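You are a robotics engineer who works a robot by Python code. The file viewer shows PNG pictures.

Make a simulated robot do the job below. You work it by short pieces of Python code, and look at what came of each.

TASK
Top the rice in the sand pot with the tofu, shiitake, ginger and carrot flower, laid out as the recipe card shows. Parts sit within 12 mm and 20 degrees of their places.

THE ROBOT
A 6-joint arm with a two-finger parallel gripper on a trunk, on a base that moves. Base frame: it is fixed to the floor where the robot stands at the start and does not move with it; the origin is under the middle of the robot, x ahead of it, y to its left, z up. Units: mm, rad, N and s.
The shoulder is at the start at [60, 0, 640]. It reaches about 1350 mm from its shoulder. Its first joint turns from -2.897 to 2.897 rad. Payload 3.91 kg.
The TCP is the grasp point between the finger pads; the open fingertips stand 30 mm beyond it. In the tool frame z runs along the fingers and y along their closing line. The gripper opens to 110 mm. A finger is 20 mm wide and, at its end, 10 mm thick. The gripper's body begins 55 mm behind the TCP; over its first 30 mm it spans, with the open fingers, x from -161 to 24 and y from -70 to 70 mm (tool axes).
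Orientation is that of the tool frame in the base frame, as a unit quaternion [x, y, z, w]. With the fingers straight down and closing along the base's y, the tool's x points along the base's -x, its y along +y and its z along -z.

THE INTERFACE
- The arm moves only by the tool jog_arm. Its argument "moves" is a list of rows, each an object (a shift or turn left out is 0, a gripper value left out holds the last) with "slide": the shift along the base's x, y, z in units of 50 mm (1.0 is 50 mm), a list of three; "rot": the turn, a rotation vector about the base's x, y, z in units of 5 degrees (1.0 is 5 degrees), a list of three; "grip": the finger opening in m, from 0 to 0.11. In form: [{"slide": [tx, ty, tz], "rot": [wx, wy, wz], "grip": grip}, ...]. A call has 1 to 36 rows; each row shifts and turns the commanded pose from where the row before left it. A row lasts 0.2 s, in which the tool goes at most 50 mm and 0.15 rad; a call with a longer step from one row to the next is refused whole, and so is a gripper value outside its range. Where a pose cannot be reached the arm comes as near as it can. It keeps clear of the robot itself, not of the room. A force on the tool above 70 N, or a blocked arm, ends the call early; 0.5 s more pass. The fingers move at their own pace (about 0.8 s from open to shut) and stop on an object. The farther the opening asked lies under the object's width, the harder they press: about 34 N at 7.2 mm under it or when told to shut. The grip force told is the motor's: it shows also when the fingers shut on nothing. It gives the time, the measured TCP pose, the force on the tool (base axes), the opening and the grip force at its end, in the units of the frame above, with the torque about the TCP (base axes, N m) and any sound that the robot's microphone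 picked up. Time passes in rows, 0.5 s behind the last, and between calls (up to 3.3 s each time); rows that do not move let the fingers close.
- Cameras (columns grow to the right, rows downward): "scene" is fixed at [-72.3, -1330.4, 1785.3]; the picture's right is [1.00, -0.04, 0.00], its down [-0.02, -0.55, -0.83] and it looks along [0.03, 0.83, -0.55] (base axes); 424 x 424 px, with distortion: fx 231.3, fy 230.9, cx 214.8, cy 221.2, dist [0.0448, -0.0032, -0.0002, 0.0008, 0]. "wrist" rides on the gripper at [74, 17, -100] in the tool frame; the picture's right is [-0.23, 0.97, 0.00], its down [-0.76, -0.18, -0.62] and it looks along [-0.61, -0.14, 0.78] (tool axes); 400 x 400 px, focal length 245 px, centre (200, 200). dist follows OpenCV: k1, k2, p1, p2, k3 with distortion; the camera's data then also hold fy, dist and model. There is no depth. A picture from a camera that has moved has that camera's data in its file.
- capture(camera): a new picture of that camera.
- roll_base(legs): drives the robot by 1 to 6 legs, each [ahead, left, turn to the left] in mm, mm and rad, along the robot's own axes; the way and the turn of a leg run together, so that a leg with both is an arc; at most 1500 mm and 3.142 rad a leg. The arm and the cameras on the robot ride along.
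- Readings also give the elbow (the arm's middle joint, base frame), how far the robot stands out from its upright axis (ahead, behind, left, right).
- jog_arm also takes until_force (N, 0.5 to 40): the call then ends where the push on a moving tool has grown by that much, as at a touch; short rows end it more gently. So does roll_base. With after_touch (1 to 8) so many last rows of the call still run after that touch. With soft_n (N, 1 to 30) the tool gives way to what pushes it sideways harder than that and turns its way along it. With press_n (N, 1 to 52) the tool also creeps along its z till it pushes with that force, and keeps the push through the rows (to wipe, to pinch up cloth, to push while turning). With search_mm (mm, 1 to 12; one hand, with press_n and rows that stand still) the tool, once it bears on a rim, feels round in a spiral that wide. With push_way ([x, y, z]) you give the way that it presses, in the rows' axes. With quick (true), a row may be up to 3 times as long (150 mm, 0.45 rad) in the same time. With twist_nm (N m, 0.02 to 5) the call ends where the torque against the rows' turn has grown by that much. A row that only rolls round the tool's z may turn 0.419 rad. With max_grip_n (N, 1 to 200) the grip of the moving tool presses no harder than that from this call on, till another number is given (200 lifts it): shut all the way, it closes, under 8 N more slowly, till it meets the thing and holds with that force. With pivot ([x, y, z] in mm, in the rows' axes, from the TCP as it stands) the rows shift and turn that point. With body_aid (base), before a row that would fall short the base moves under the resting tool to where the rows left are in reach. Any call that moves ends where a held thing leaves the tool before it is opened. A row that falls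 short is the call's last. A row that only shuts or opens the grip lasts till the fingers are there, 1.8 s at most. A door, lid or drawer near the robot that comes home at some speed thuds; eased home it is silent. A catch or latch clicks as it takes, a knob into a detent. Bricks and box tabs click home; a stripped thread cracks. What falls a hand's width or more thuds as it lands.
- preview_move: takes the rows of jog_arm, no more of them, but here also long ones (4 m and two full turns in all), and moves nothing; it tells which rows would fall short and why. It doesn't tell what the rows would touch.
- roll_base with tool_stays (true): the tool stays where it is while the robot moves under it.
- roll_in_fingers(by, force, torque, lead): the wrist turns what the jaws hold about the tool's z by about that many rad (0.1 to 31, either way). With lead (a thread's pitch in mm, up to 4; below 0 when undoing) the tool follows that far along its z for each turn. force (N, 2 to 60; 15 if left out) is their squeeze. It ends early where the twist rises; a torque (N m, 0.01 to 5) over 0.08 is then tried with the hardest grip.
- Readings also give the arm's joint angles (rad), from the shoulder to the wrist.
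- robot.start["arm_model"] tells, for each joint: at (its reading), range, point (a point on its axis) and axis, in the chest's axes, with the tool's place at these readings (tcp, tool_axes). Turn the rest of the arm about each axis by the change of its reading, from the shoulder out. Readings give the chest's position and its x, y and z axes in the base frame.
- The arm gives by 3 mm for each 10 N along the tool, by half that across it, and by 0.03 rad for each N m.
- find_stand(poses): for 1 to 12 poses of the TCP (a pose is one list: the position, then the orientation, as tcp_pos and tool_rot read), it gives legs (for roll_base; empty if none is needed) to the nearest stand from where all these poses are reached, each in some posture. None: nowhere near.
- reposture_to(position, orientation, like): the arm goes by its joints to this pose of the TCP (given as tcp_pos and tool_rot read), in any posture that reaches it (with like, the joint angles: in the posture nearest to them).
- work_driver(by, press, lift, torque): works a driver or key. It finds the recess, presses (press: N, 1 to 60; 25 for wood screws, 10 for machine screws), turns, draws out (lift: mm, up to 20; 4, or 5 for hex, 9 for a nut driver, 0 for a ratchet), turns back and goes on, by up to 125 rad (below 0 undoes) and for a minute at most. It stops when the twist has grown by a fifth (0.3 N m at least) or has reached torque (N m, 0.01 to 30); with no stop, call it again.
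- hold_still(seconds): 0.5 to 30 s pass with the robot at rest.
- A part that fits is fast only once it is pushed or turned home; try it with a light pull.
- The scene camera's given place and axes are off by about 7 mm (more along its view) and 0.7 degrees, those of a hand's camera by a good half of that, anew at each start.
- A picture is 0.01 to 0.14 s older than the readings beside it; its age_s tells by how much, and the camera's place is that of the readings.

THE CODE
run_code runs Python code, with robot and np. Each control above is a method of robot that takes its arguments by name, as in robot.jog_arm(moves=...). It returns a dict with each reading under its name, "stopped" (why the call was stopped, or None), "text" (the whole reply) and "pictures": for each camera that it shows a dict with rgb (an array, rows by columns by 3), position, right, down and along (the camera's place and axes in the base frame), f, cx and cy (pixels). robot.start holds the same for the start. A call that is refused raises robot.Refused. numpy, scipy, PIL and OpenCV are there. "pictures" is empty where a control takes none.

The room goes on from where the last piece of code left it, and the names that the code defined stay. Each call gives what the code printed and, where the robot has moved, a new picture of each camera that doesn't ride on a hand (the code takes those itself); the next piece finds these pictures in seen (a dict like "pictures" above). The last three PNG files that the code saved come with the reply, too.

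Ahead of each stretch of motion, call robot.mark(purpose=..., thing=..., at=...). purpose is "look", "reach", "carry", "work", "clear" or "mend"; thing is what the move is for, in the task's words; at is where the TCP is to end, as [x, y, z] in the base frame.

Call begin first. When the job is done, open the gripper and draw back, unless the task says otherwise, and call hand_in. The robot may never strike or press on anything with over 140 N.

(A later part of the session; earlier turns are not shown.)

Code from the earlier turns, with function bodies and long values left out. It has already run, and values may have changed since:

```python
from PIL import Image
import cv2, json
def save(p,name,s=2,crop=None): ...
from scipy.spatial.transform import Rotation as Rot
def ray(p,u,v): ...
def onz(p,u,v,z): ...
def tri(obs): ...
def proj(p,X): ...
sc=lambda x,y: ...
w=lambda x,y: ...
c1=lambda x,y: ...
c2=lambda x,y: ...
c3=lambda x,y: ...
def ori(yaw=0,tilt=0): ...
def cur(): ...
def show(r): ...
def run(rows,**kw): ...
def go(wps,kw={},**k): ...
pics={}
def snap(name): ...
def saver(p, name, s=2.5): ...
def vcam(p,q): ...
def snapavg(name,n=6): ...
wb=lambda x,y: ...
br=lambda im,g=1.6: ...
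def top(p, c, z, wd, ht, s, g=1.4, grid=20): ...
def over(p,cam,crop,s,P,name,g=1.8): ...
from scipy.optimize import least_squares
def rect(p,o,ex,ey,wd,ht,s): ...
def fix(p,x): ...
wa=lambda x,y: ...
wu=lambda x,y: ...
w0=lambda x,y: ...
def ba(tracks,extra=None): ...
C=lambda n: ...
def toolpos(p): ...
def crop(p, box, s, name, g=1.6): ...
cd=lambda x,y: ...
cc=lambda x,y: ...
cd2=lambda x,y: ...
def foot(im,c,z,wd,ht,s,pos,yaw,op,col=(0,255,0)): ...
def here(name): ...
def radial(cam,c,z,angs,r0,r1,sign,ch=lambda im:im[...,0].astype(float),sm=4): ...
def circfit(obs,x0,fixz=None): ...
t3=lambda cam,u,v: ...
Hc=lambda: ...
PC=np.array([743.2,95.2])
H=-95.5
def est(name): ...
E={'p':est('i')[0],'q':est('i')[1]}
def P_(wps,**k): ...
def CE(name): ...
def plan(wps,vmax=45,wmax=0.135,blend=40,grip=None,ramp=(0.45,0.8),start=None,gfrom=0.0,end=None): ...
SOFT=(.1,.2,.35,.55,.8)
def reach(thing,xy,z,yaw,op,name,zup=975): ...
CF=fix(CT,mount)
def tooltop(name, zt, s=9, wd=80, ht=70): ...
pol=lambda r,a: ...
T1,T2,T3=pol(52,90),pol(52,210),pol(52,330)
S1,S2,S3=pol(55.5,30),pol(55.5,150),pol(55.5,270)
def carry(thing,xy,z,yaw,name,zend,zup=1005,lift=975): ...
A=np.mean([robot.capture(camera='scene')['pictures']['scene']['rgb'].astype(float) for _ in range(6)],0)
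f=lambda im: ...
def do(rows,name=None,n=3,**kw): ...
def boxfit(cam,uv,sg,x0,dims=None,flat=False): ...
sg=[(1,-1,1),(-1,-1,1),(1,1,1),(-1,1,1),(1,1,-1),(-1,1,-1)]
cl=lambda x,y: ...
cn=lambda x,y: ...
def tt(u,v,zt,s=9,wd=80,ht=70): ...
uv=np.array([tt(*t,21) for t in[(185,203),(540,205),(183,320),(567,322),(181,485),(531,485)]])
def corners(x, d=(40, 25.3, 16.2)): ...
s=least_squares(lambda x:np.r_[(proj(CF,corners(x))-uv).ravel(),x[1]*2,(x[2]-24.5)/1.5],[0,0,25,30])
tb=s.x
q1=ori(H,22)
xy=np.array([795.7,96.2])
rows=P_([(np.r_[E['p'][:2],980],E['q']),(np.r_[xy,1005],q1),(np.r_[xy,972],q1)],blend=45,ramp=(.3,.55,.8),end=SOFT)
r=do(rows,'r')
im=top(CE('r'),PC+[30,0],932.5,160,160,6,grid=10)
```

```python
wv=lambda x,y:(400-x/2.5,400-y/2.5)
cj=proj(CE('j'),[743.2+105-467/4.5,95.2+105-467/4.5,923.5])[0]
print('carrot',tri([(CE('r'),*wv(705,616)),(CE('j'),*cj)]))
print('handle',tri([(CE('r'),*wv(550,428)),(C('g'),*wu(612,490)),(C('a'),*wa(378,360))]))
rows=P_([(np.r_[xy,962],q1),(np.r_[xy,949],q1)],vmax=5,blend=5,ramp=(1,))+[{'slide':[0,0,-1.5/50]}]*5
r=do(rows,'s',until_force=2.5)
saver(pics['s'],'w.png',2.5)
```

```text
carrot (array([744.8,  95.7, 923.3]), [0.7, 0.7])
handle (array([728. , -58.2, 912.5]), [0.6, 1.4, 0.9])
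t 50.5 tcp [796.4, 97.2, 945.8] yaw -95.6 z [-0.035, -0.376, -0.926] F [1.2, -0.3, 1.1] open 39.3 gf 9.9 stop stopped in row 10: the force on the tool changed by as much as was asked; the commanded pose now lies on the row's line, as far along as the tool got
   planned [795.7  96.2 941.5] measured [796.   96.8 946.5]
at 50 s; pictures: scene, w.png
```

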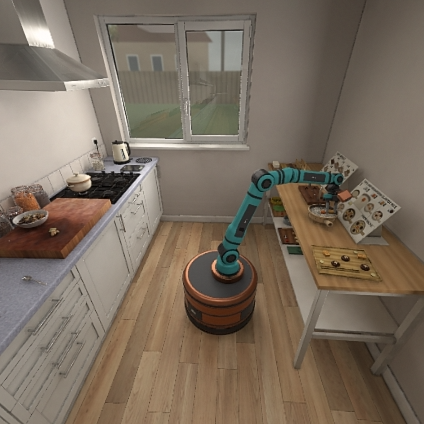

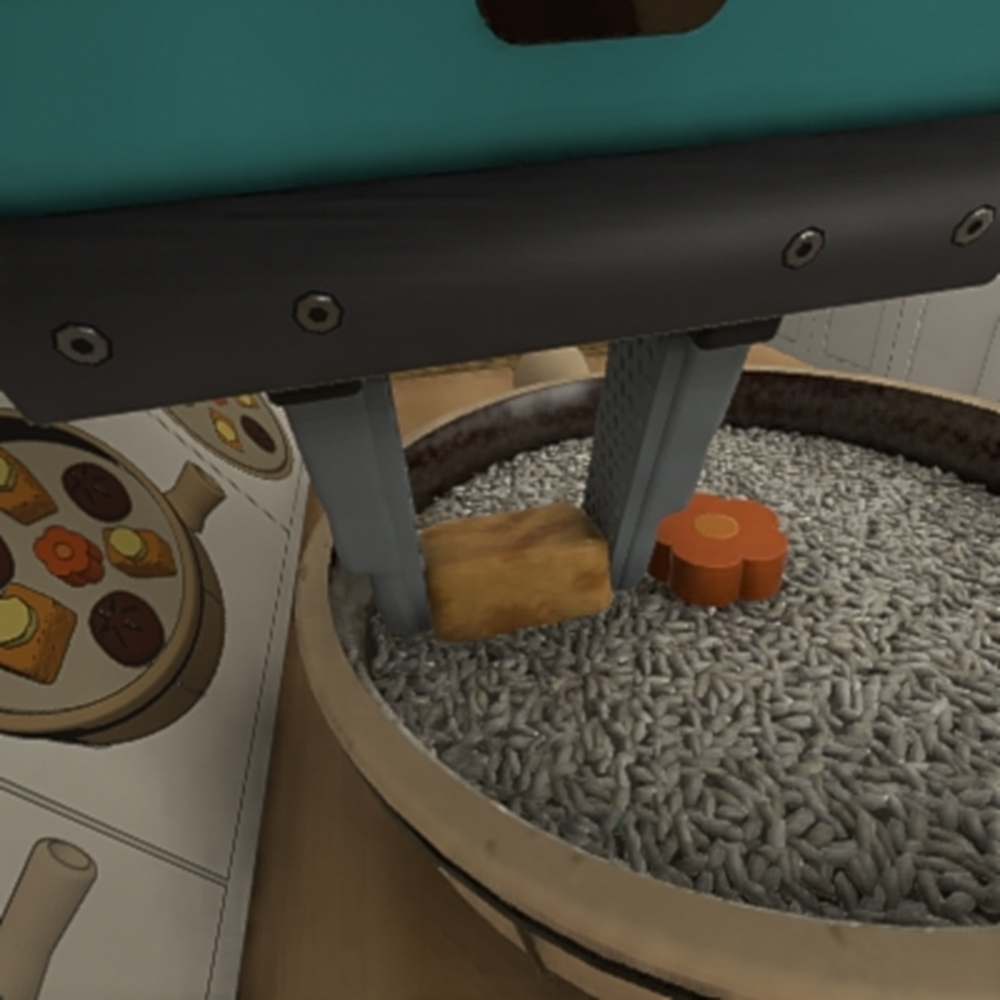

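```python
robot.mark(purpose='clear',thing='tofu',at=[796,97,995])
p=E['p']
do([{'grip':.0435}]+P_([(p+[0,1,25],q1),(np.r_[p[0]-3,p[1],995],ori(H,5))],vmax=22,blend=10,ramp=(.4,),end=(.6,)),'t')
def layout(name,z=928,s=5):
    im=top(CE(name),PC,z,200,200,s,grid=20)
    px=lambda p:(int(round((PC[1]+100-p[1])*s)),int(round((PC[0]+100-p[0])*s)))
    for T,a in((T1,90),(T2,210),(T3,330)):
        a=np.radians(H+a); u=np.array([np.cos(a),np.sin(a)]); v=np.array([-u[1],u[0]])
        cv2.polylines(im,[np.array([px(T+u*20*i+v*13*j) for i,j in((1,1),(1,-1),(-1,-1),(-1,1))])],True,(0,255,0),1,cv2.LINE_AA); cv2.drawMarker(im,px(T),(0,255,0),0,10)
    for S in(S1,S2,S3): cv2.circle(im,px(S),int(21.5*s),(0,255,255),1,cv2.LINE_AA); cv2.drawMarker(im,px(S),(0,255,255),0,10)
    cv2.drawMarker(im,px(PC),(0,0,255),0,10)
    return im
Image.fromarray(layout('t')).save('t3.png')
Image.fromarray(np.hstack([top(CE('m2'),(603,-302),882,70,70,8,grid=10),top(CE('m2'),(788,-332),882,70,70,8,grid=10)])).save('t.png')
```

```text
t 52.2 tcp [794.3, 98.1, 991.6] yaw -95.6 z [-0.008, -0.086, -0.996] F [0.0, -0.2, 0.7] open 43.2 gf 0.0 stop None
   planned [793.   96.8 995. ] measured [794.2  96.6 992.9]
at 52 s; pictures: scene, t3.png, t.png
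```

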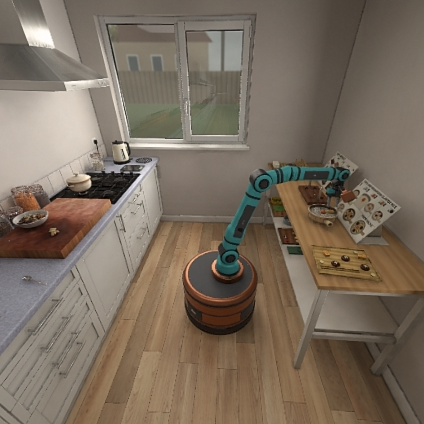

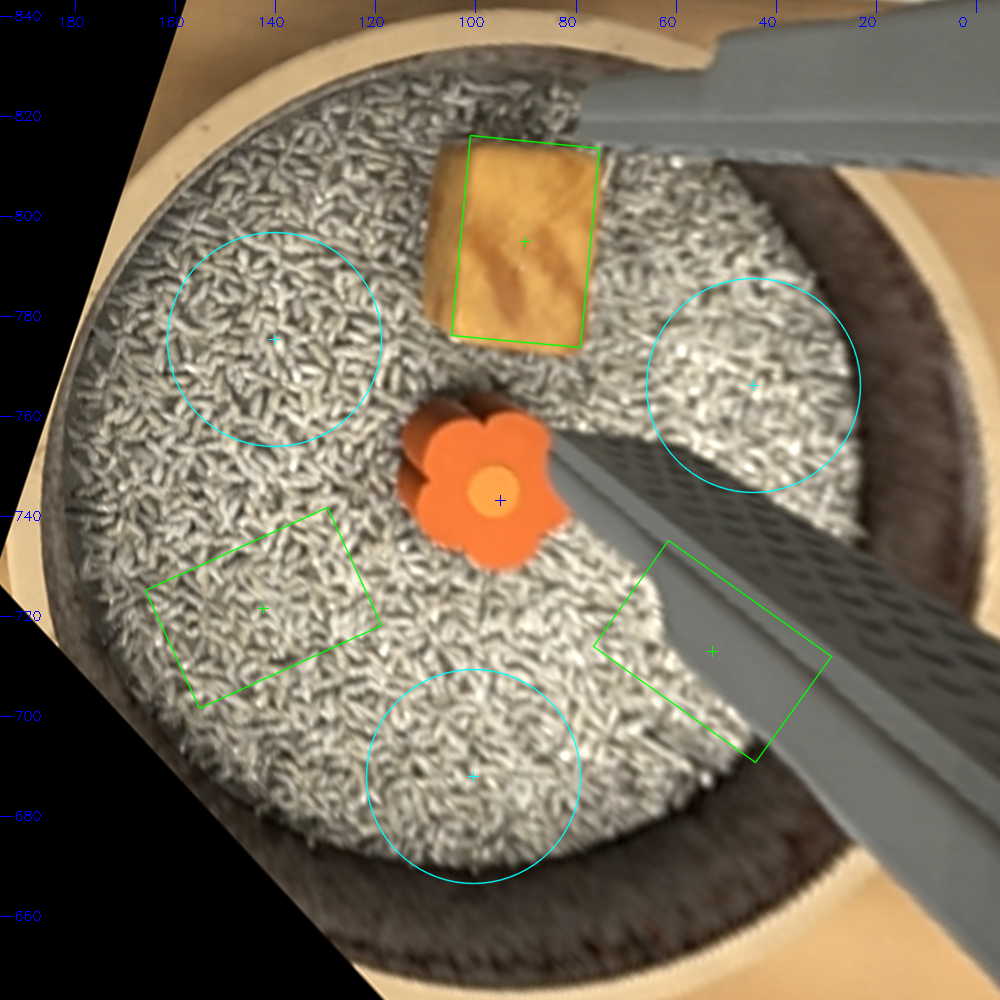

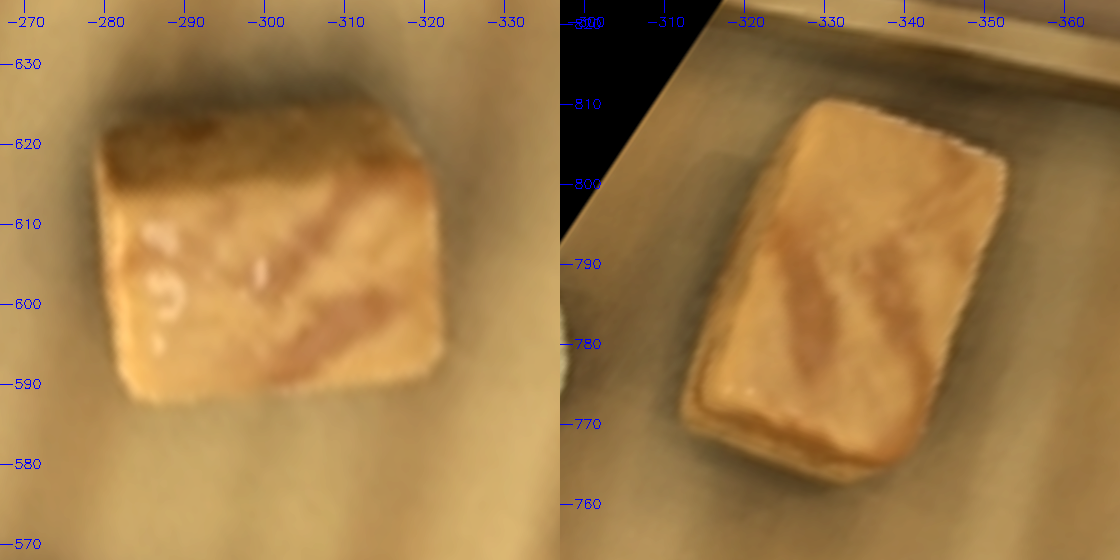

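```python
reach('tofu',[602.8,-301.2],899.5,-84.3,40,'u')
Image.fromarray(tooltop('u',E['p'][2]-882)).save('t.png')
```

```text
t 56.5 tcp [599.7, -300.6, 898.9] yaw -84.1 z [0.003, 0.0, -1.0] F [0.2, -0.4, 0.5] open 40.4 gf 0.0 stop None
   planned [ 602.8 -301.2  899.5] measured [ 600.5 -300.6  899.6]
at 57 s; pictures: scene, t.png
```

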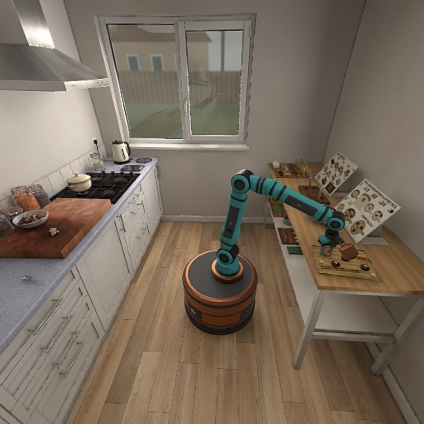

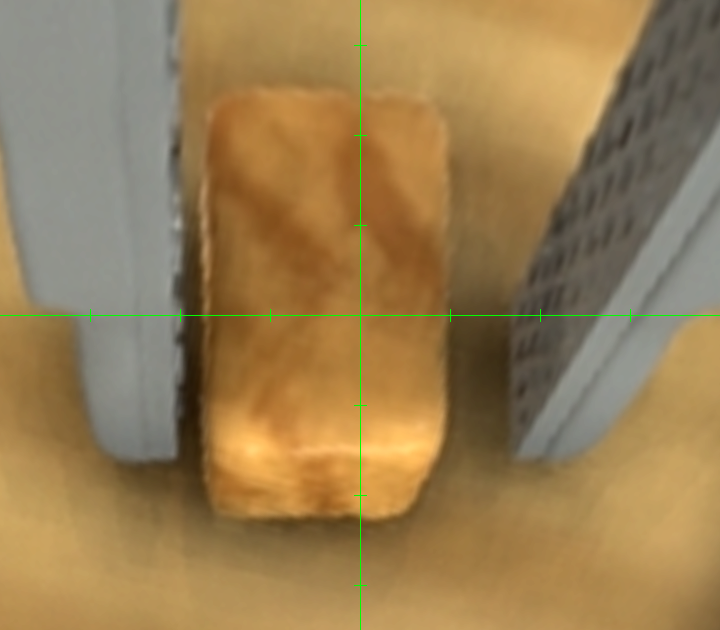

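```python
def grab(dx,dy,name,n=12,dz=0):
    d=E['q'].apply([dx,dy,0]); d[2]=dz
    rows=([{'slide':(d/50).tolist(),'grip':0.0}] if np.linalg.norm(d)>1.2 else [])+[{'grip':0.0}]
    return do(rows,name,max_grip_n=n)
robot.mark(purpose='reach',thing='tofu',at=[604,-304,899.5])
r=grab(-3.5,3.3,'v'); zp=E['p'][2]
Image.fromarray(tooltop('v',E['p'][2]-883)).save('t.png')
a=top(CE('m2'),(610,-380),871,200,200,4,grid=20); b=top(CE('u'),(610,-380),871,200,200,4,grid=20)
Image.fromarray(np.hstack([a,b])).save('t2.png')
A2=np.mean([robot.capture(camera='scene')['pictures']['scene']['rgb'].astype(float) for _ in range(4)],0)
Image.fromarray(np.vstack([f(A),f(A2)])).save('sc2.png')
```

```text
t 57.5 tcp [606.6, -304.2, 899.4] yaw -84.1 z [0.001, 0.004, -1.0] F [-2.1, -0.8, 3.6] open 27.4 gf 0.0 stop None
   planned [ 605.3 -304.1  899.6] measured [ 605.9 -304.3  899.5]
at 58 s; pictures: scene, t.png, t2.png, sc2.png
```

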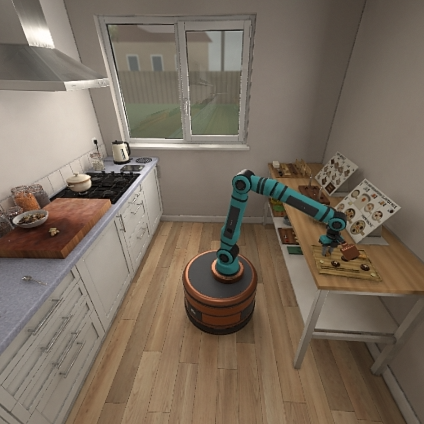

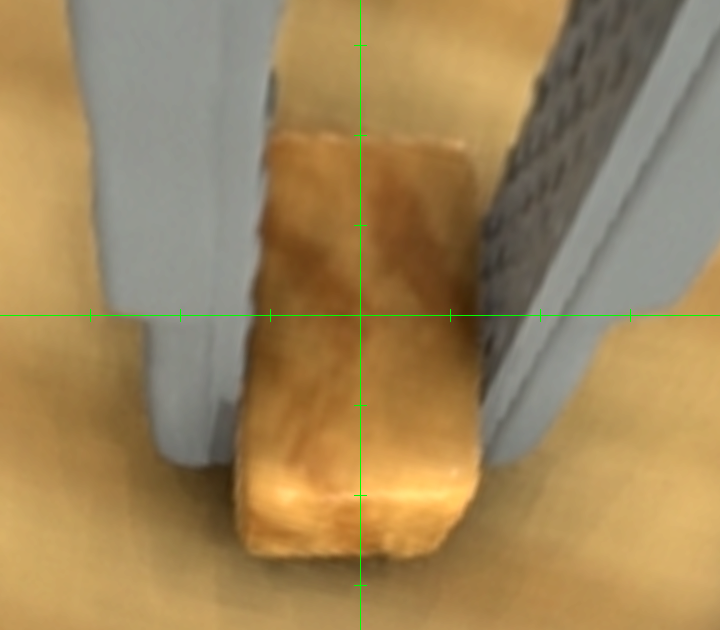

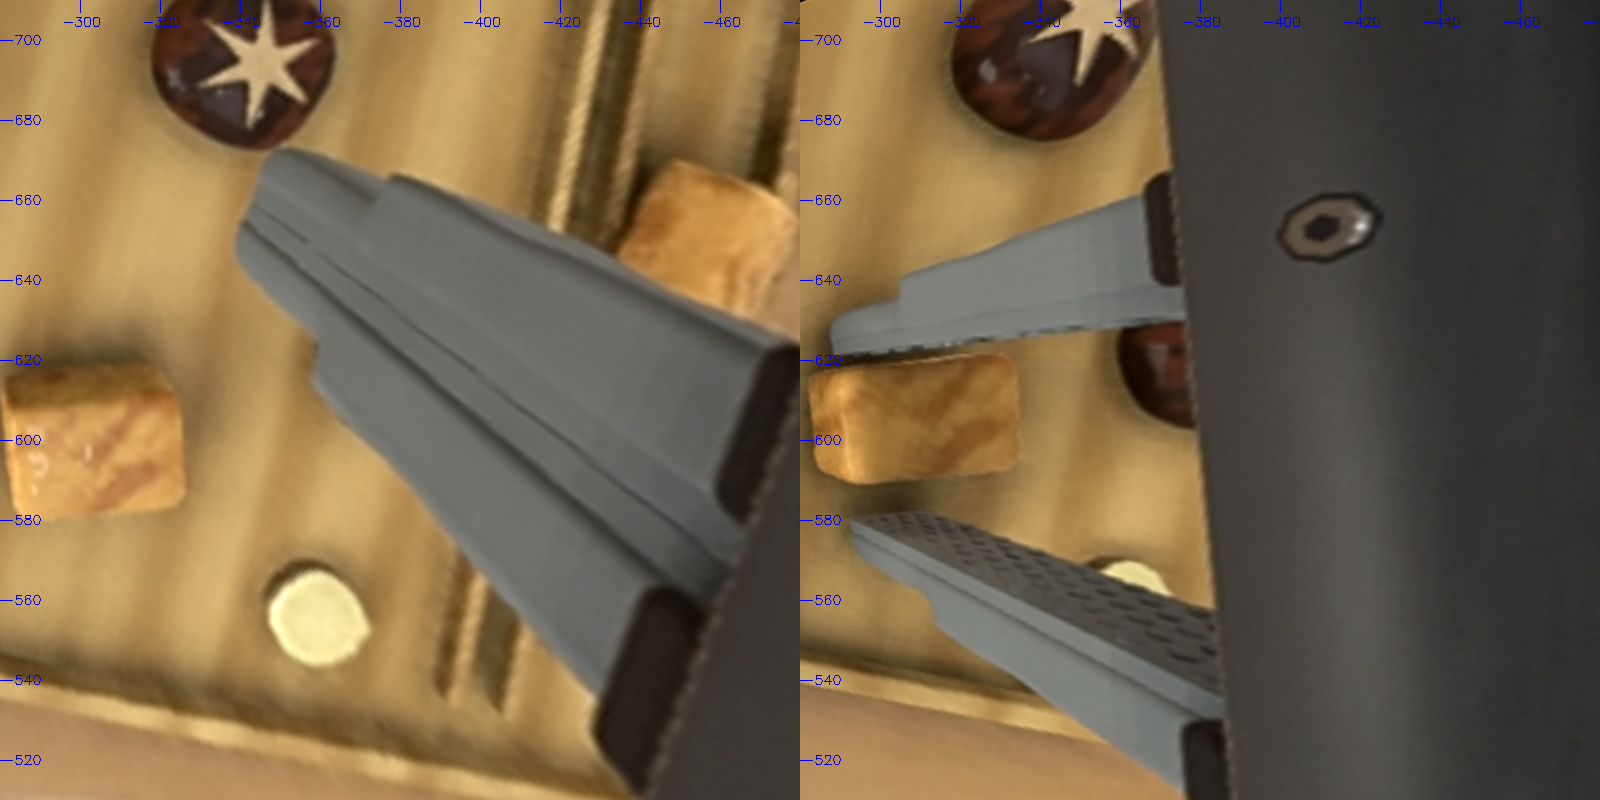

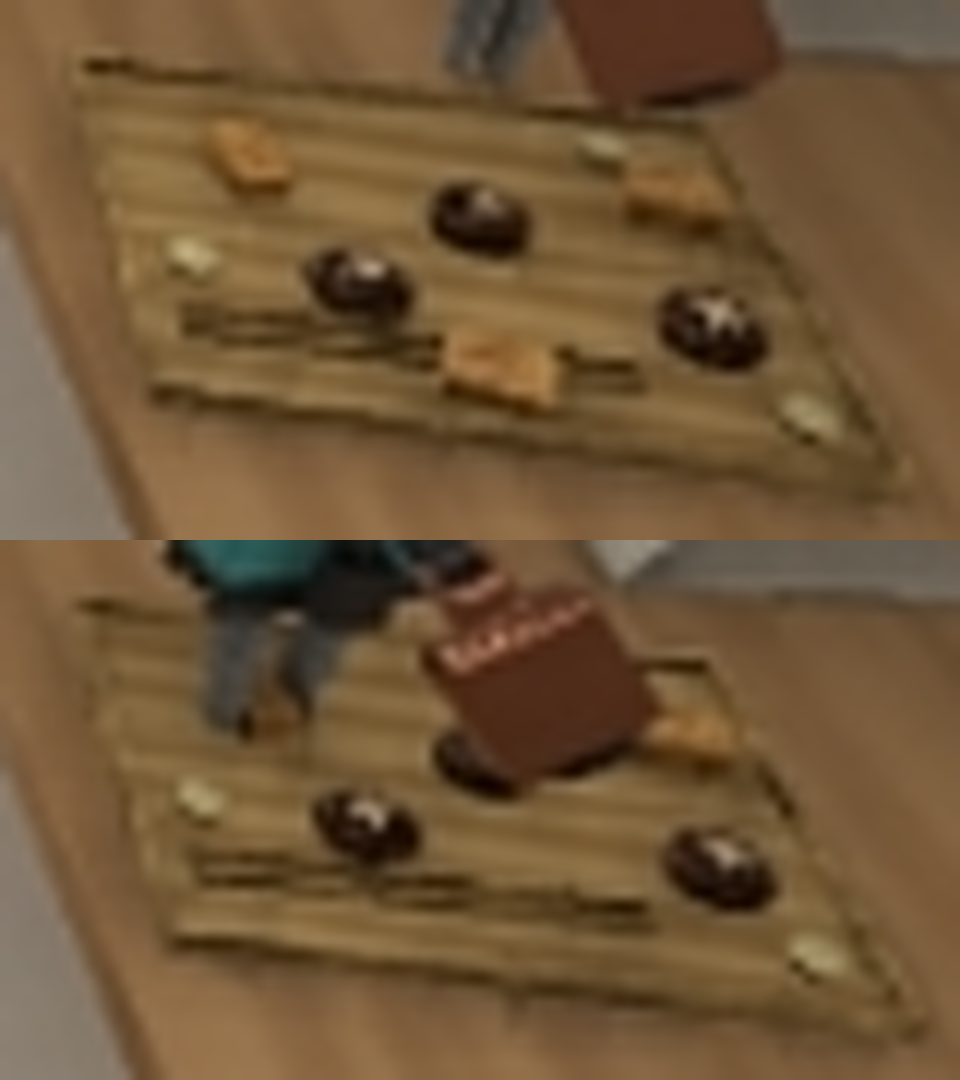

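```python
def carry(thing,xy,z,yaw,name,zend=None,zup=1005,lift=975,**kw):
    robot.mark(purpose='carry',thing=thing,at=[float(xy[0]),float(xy[1]),float(zend or z)])
    rows=P_([(np.r_[E['p'][:2],lift],E['q']),(np.r_[xy,zup],ori(yaw)),(np.r_[xy,z],ori(yaw))],blend=45,ramp=(.06,.15,.3,.5,.75),end=(.05,.12,.22,.35,.55,.8))
    t=robot.preview_move(moves=rows)['text']; assert 'every row' in t,t
    return do(rows,name,**kw)
r=carry('tofu',T3,zp+47.0,H-30,'w')
saver(pics['w'],'w.png',2.5); Image.fromarray(tooltop('w',16.5)).save('t.png'); Image.fromarray(layout('w',929)).save('t3.png')
```

```text
t 62.4 tcp [712.3, 52.0, 945.2] yaw -125.6 z [-0.005, -0.003, -1.0] F [1.2, -0.3, 0.3] open 25.4 gf 9.8 stop None
   planned [713.   52.9 946.6] measured [712.6  51.5 945.2]
at 62 s; pictures: scene, w.png, t.png, t3.png
```

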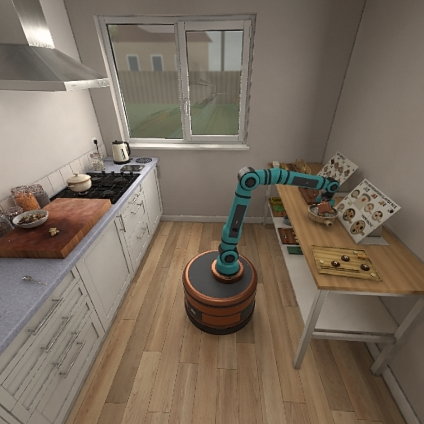

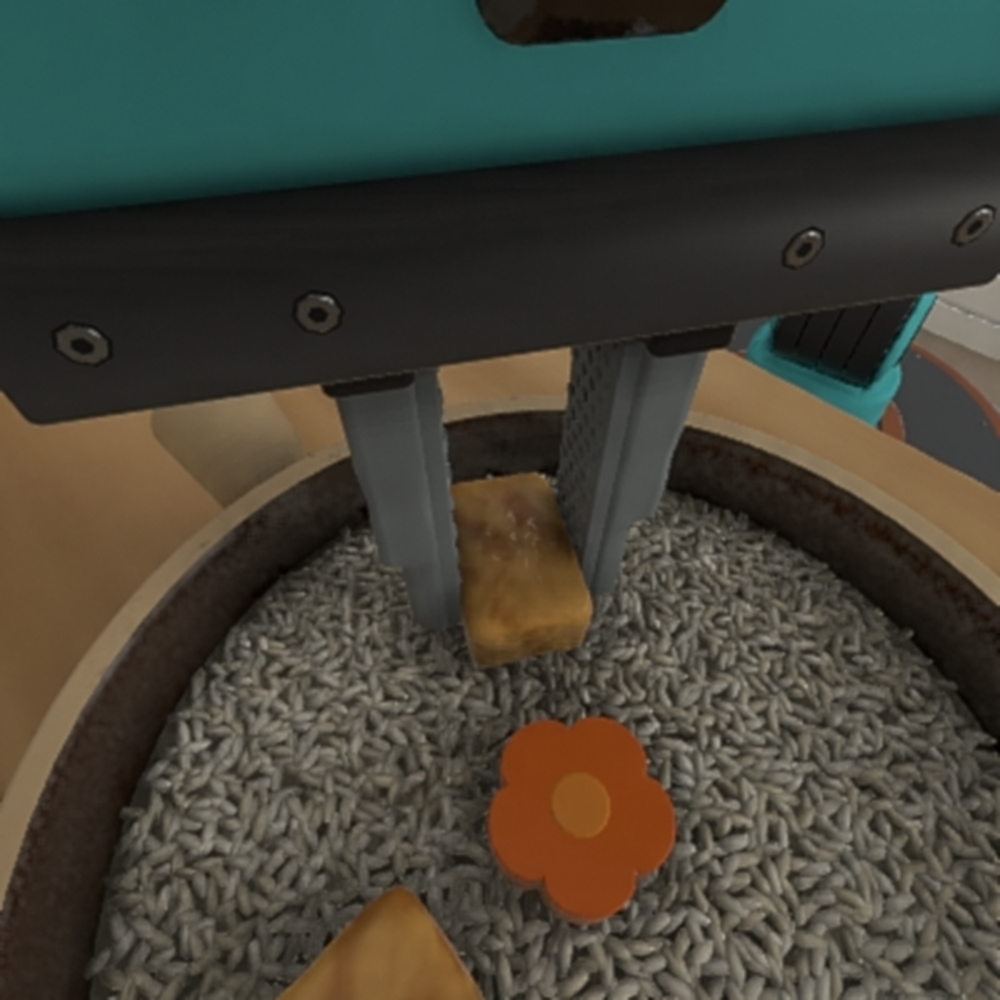

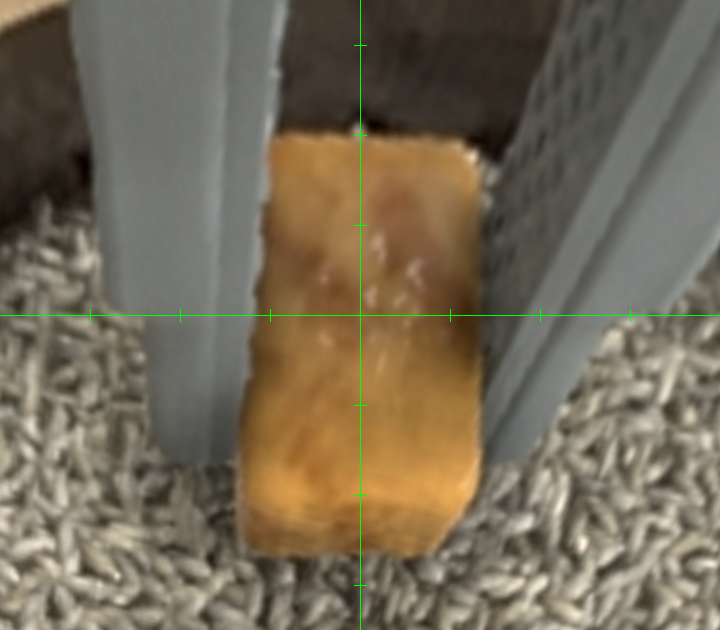

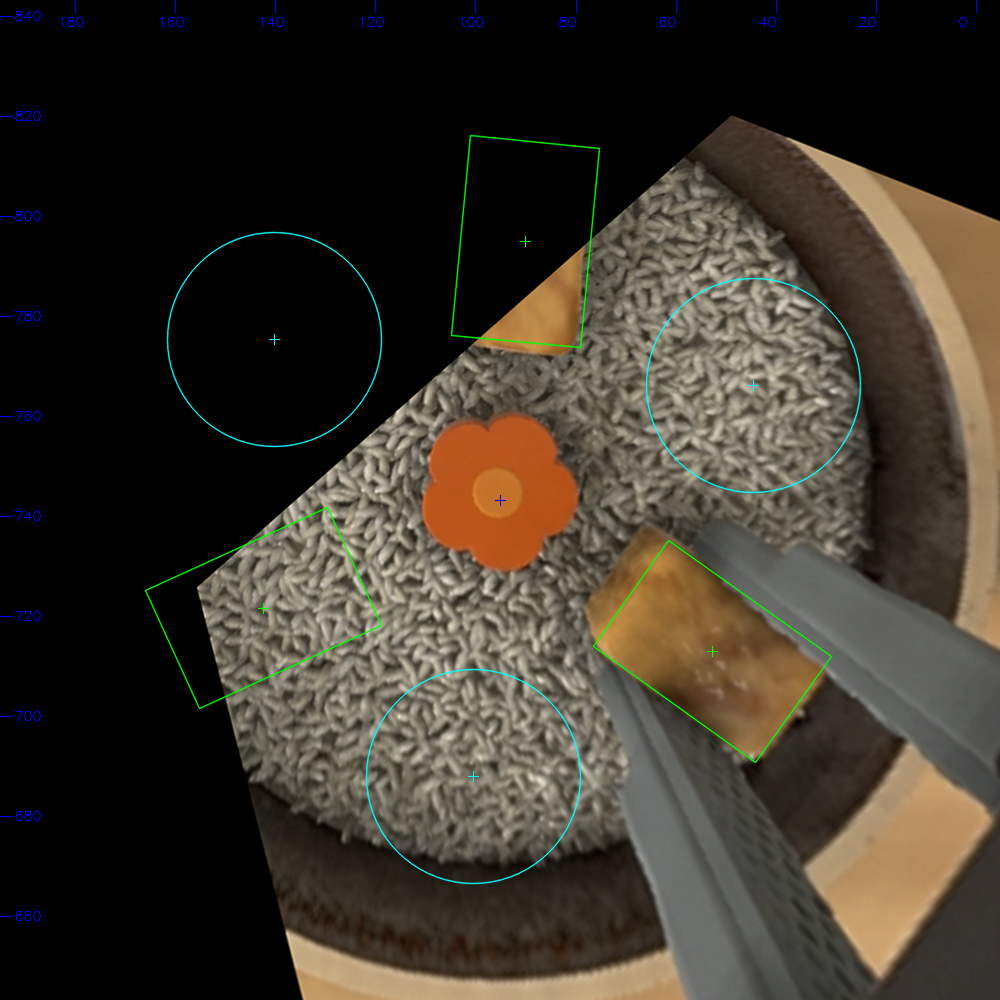

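```python
cP=np.array([898.7,42.9,930.3]); cN=np.array([-1,.11,.58]); cN/=np.linalg.norm(cN)
body=np.array([(x,y,z) for x in(-161,-80,24) for y in(-70,0,70) for z in(-55,-85,-130)]+[(100,y,z) for y in(-10,45) for z in(-80,-125)],float)
def clearance(rows):
    p,q=E['p'].copy(),E['q']; m=1e9
    for r_ in rows:
        for _ in range(3):
            p=p+50/3*np.array(r_.get('slide',[0,0,0])); q=Rot.from_rotvec(np.radians(5/3*np.array(r_.get('rot',[0,0,0]))))*q
            B=p+q.apply(body); d=(B-cP)@cN; dy=np.maximum(0,np.maximum(-225-B[:,1],B[:,1]-255))
            m=min(m,np.where(dy>0,np.hypot(np.maximum(d,0),dy),d).min())
    return m
def check(rows):
    t=robot.preview_move(moves=rows)['text']; c=clearance(rows); print(len(rows),'rows, card clearance',round(c)); assert 'every row' in t and c>15,t
def reach(thing,xy,z,yaw,op,name,zup=975,via=None):
    rows=P_((via or [])+[(np.r_[xy,zup],ori(yaw)),(np.r_[xy,z],ori(yaw))],grip=op,gfrom=.15,blend=45,end=SOFT); check(rows)
    robot.mark(purpose='reach',thing=thing,at=[float(xy[0]),float(xy[1]),float(z)])
    return do(rows,name)
def carry(thing,xy,z,yaw,name,zend=None,zup=1005,lift=975,via=None,**kw):
    rows=P_([(np.r_[E['p'][:2],lift],E['q'])]+(via or [])+[(np.r_[xy,zup],ori(yaw)),(np.r_[xy,z],ori(yaw))],blend=45,ramp=(.06,.15,.3,.5,.75),end=(.05,.12,.22,.35,.55,.8)); check(rows)
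    robot.mark(purpose='carry',thing=thing,at=[float(xy[0]),float(xy[1]),float(zend or z)])
    return do(rows,name,**kw)
def release(thing,op,name,z=992):
    robot.mark(purpose='clear',thing=thing,at=[float(E['p'][0]),float(E['p'][1]),float(z)])
    return do([{'grip':op/1000}]+P_([(np.r_[E['p'][:2],z],E['q'])],vmax=25,ramp=(.35,.8),end=(.7,)),name)
release('tofu',35,'x')
Image.fromarray(layout('x',928.5)).save('t3.png')
reach('tofu',[790.3,-335.2],900.5,-19.3,38,'y')
Image.fromarray(tooltop('y',E['p'][2]-883)).save('t.png'); saver(pics['y'],'w.png',2)
```

```text
t 64.0 tcp [713.7, 54.4, 991.4] yaw -125.6 z [0.003, -0.005, -1.0] F [-0.2, 0.3, -0.2] open 35.3 gf 0.0 stop None
   planned [712.8  52.2 992. ] measured [713.4  53.8 992.1]
20 rows, card clearance 48
t 69.1 tcp [790.4, -335.3, 901.6] yaw -19.2 z [-0.002, 0.002, -1.0] F [0.1, 0.0, 0.4] open 38.6 gf 0.0 stop None
   planned [ 790.3 -335.2  900.5] measured [ 790.5 -335.1  901.3]
at 69 s; pictures: scene, t3.png, t.png, w.png
```

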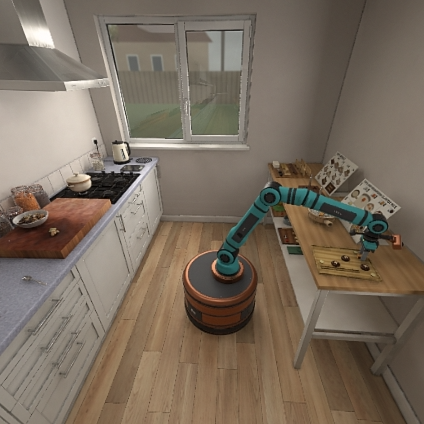

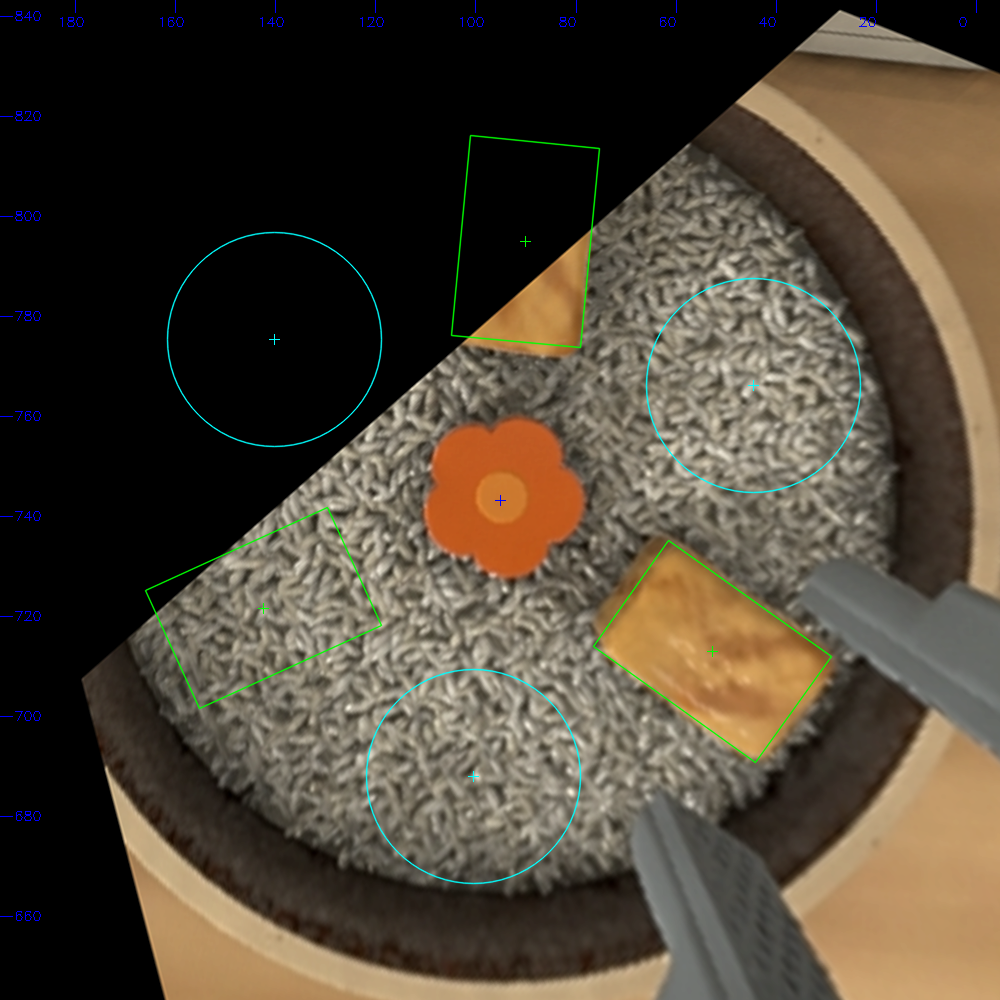

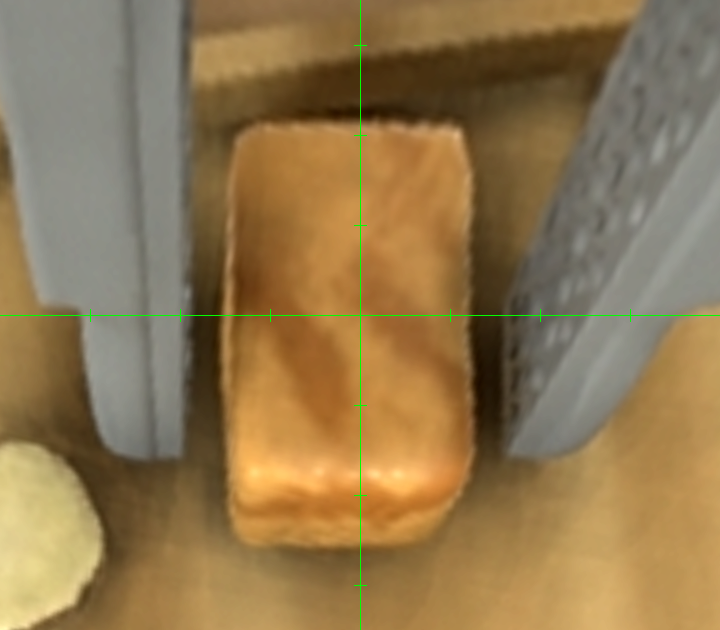

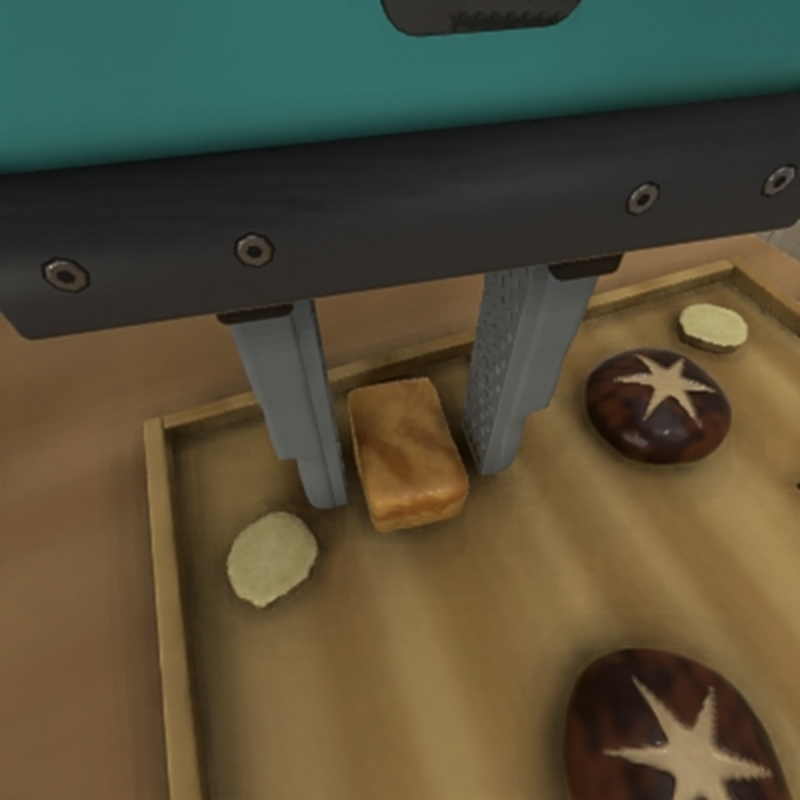

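```python
def grab(dx,dy,name,n=12,dz=0):
    d=E['q'].apply([dx,dy,0]); d[2]=dz
    rows=([{'slide':(d/50).tolist()}] if np.linalg.norm(d)>1.5 else [])+[{'grip':0.0}]
    return do(rows,name,max_grip_n=n)
r=grab(0,0,'z'); zp=E['p'][2]
assert 23<r['opening']<29
r=carry('tofu',T2,zp+46.3,H+30,'A',via=[([765,-220,990],ori(-58))])
Image.fromarray(tooltop('A',17.5)).save('t.png'); Image.fromarray(layout('A',929)).save('t3.png')
```

```text
t 71.0 tcp [790.5, -334.4, 900.6] yaw -19.2 z [0.001, 0.004, -1.0] F [-0.2, 0.7, -1.0] open 25.4 gf 10.0 stop None
   planned [ 790.4 -335.2  900.9] measured [ 790.5 -334.3  900.9]
23 rows, card clearance 37
t 76.5 tcp [721.2, 145.2, 945.4] yaw -65.3 z [-0.002, 0.001, -1.0] F [-0.6, -0.2, 1.3] open 25.4 gf 10.2 stop None
   planned [721.6 142.5 947.2] measured [721.5 144.7 946.8]
at 77 s; pictures: scene, t.png, t3.png
```

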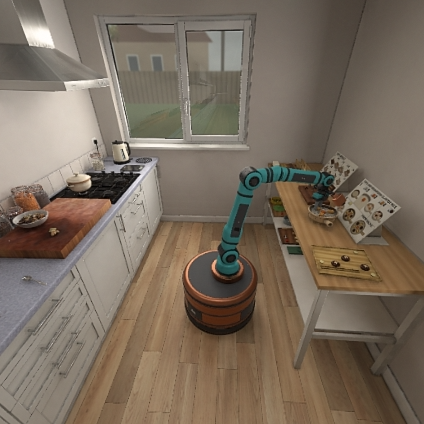

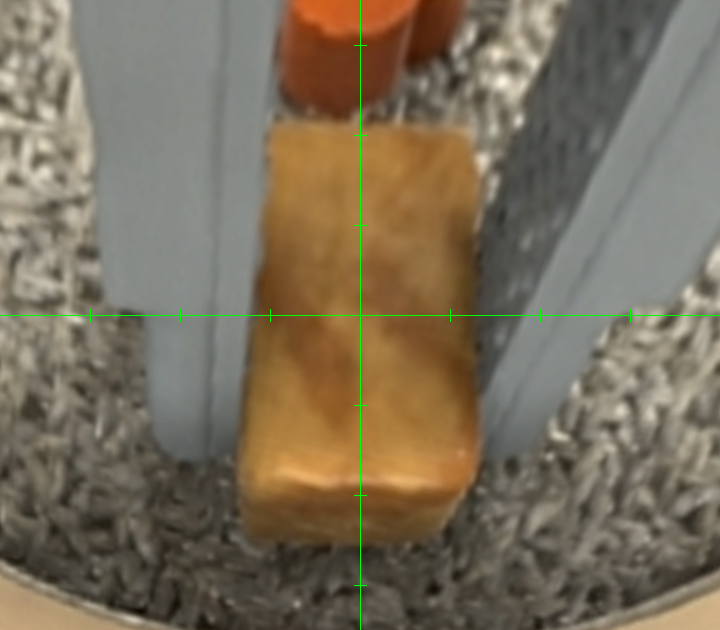

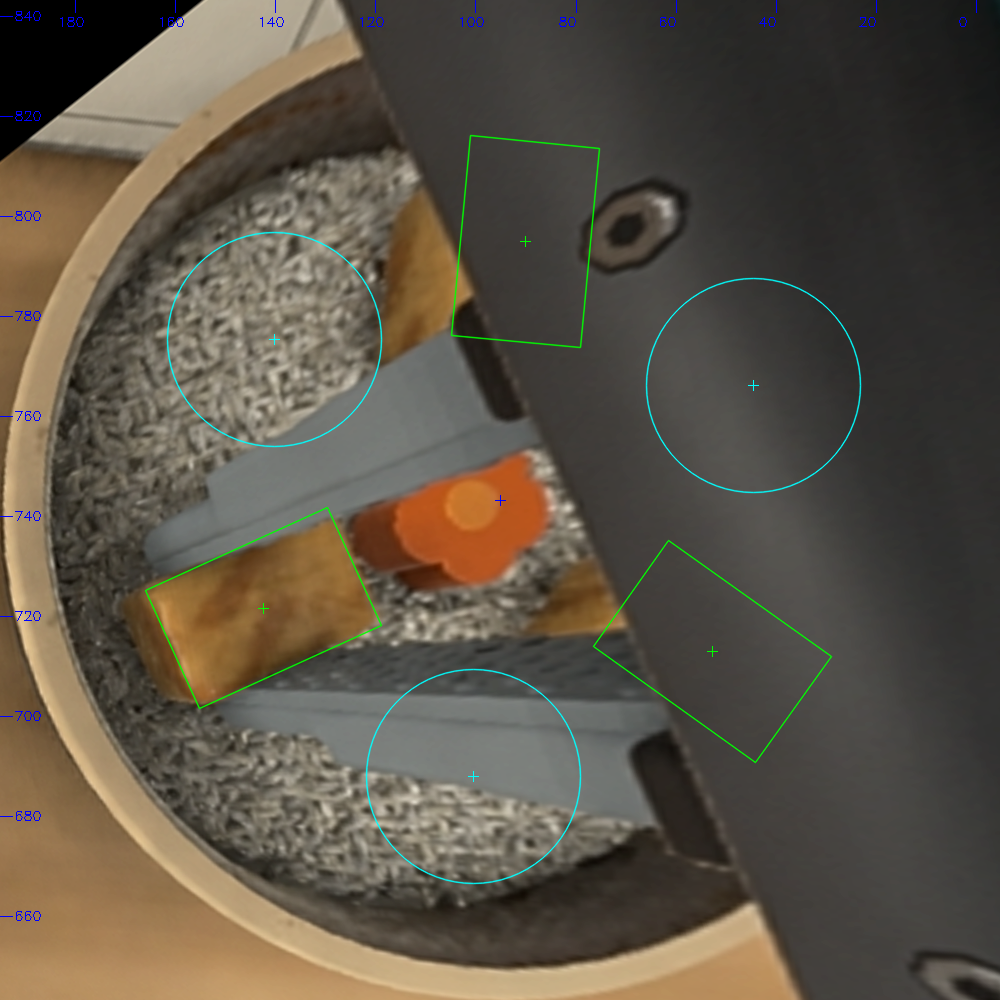

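```python
release('tofu',35,'B')
Image.fromarray(layout('B',928.5)).save('t3.png')
ims=[top(CE('q'),(623,-386),881,70,70,7,grid=10),top(CE('y'),(697,-343),881,70,70,7,grid=10),top(CE('y'),(764,-415),881,70,70,7,grid=10)]
ims2=[top(C('c'),(623,-386),881,70,70,7,grid=10),top(CE('m2'),(697,-343),881,70,70,7,grid=10),top(CE('m2'),(764,-415),881,70,70,7,grid=10)]
Image.fromarray(np.vstack([np.hstack(ims),np.hstack(ims2)])).save('t.png')
```

```text
t 78.1 tcp [720.9, 143.5, 992.0] yaw -65.3 z [-0.003, -0.001, -1.0] F [-0.2, 0.6, 0.5] open 35.1 gf 0.0 stop None
   planned [721.6 143.6 992. ] measured [721.8 142.9 992. ]
at 78 s; pictures: scene, t3.png, t.png
```

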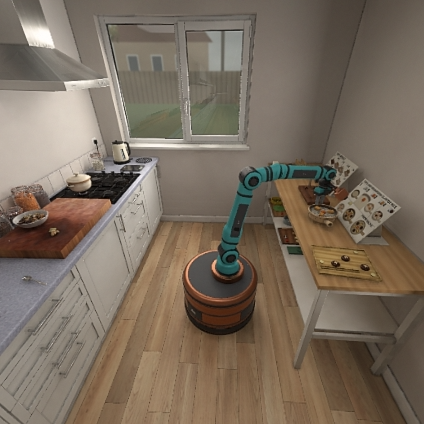

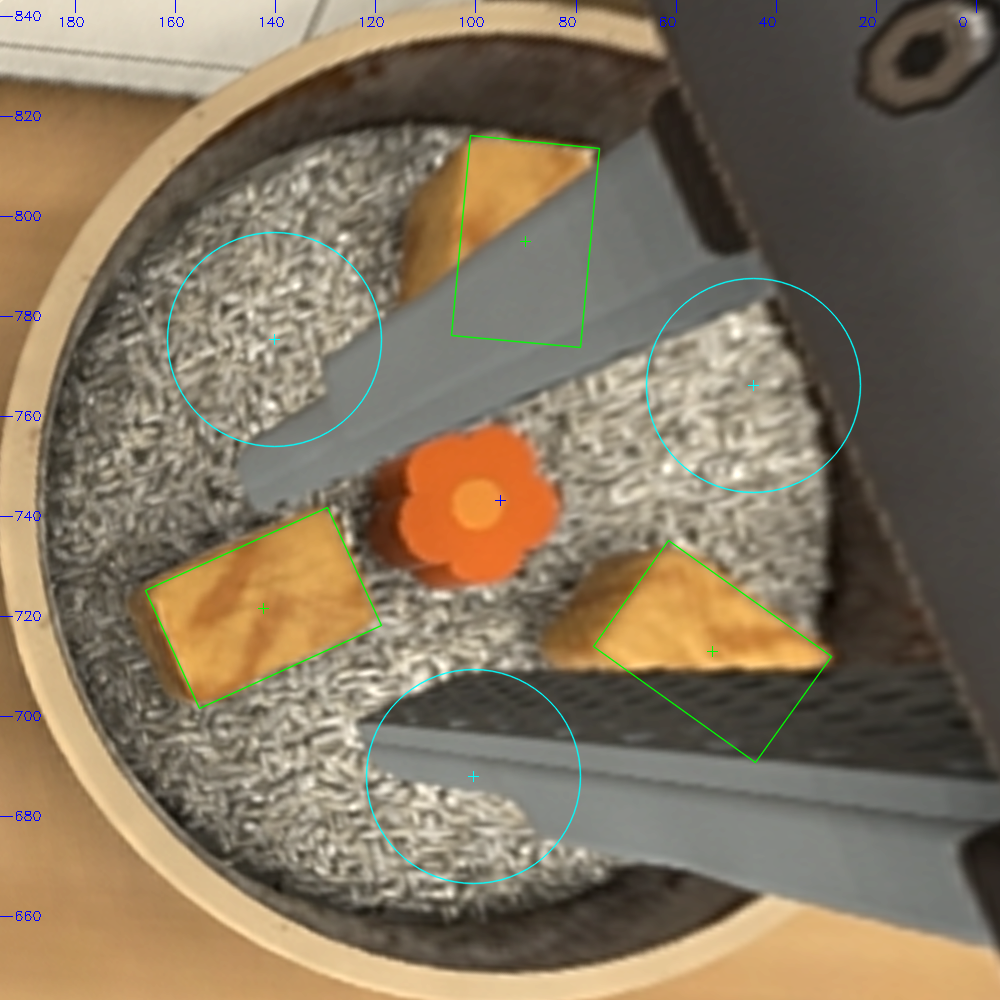

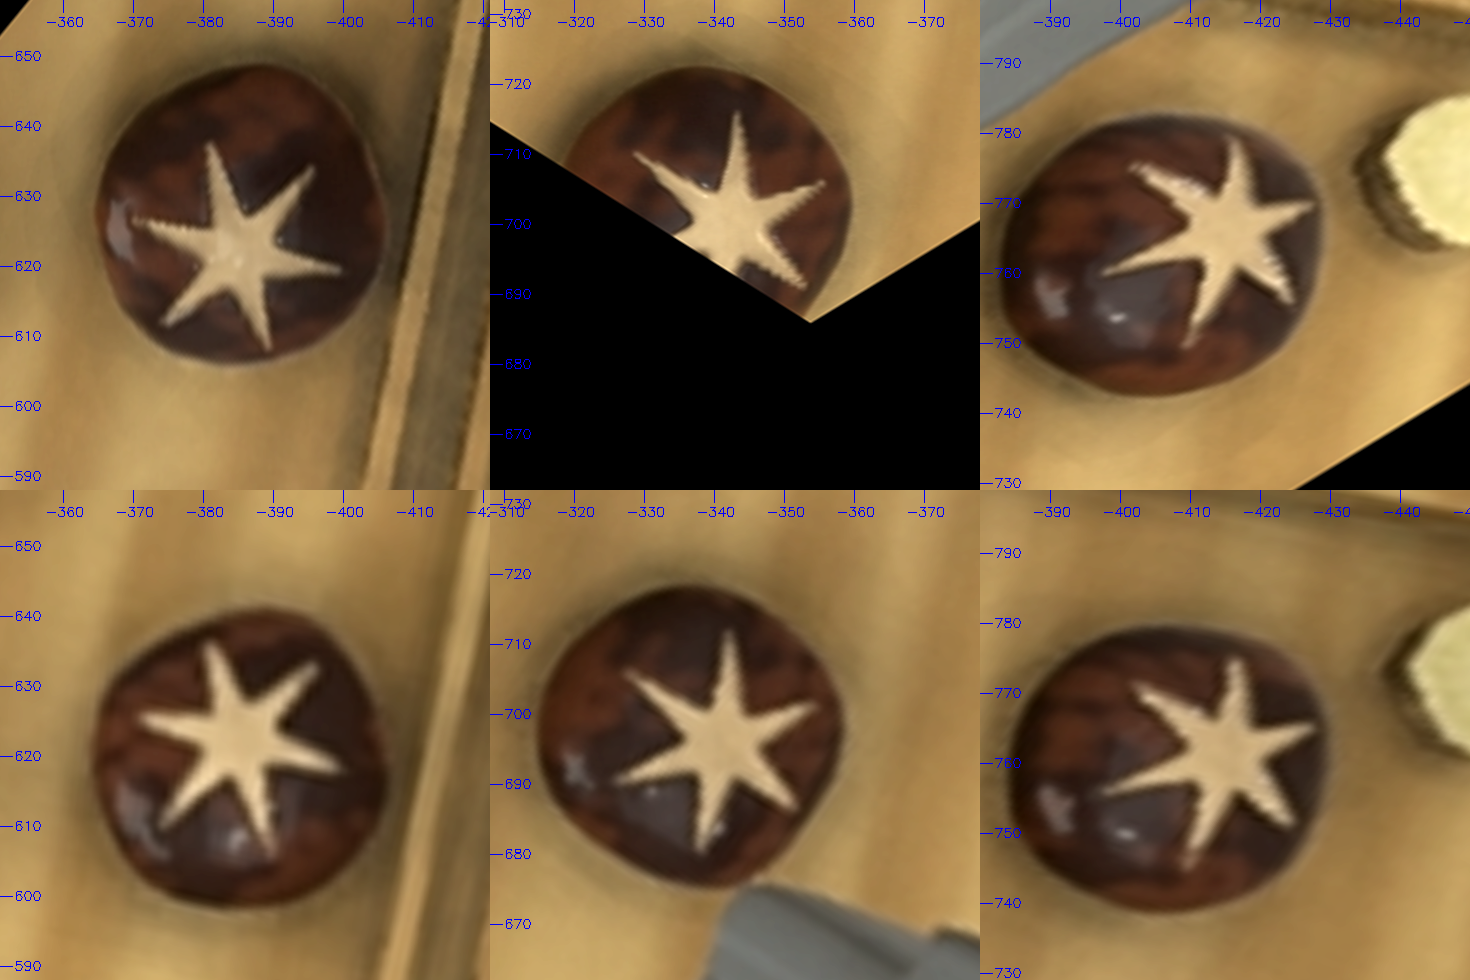

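```python
reach('shiitake',[622.8,-385.0],898.3,-81,55,'D')
Image.fromarray(tooltop('D',E['p'][2]-871)).save('t.png'); saver(pics['D'],'w.png',2)
```

```text
18 rows, card clearance 97
t 82.8 tcp [623.3, -387.5, 896.6] yaw -81.1 z [-0.005, -0.003, -1.0] F [-0.3, 0.1, 0.5] open 55.3 gf 0.1 stop None
   planned [ 622.8 -385.   898.3] measured [ 623.4 -386.8  897.9]
at 83 s; pictures: scene, t.png, w.png
```

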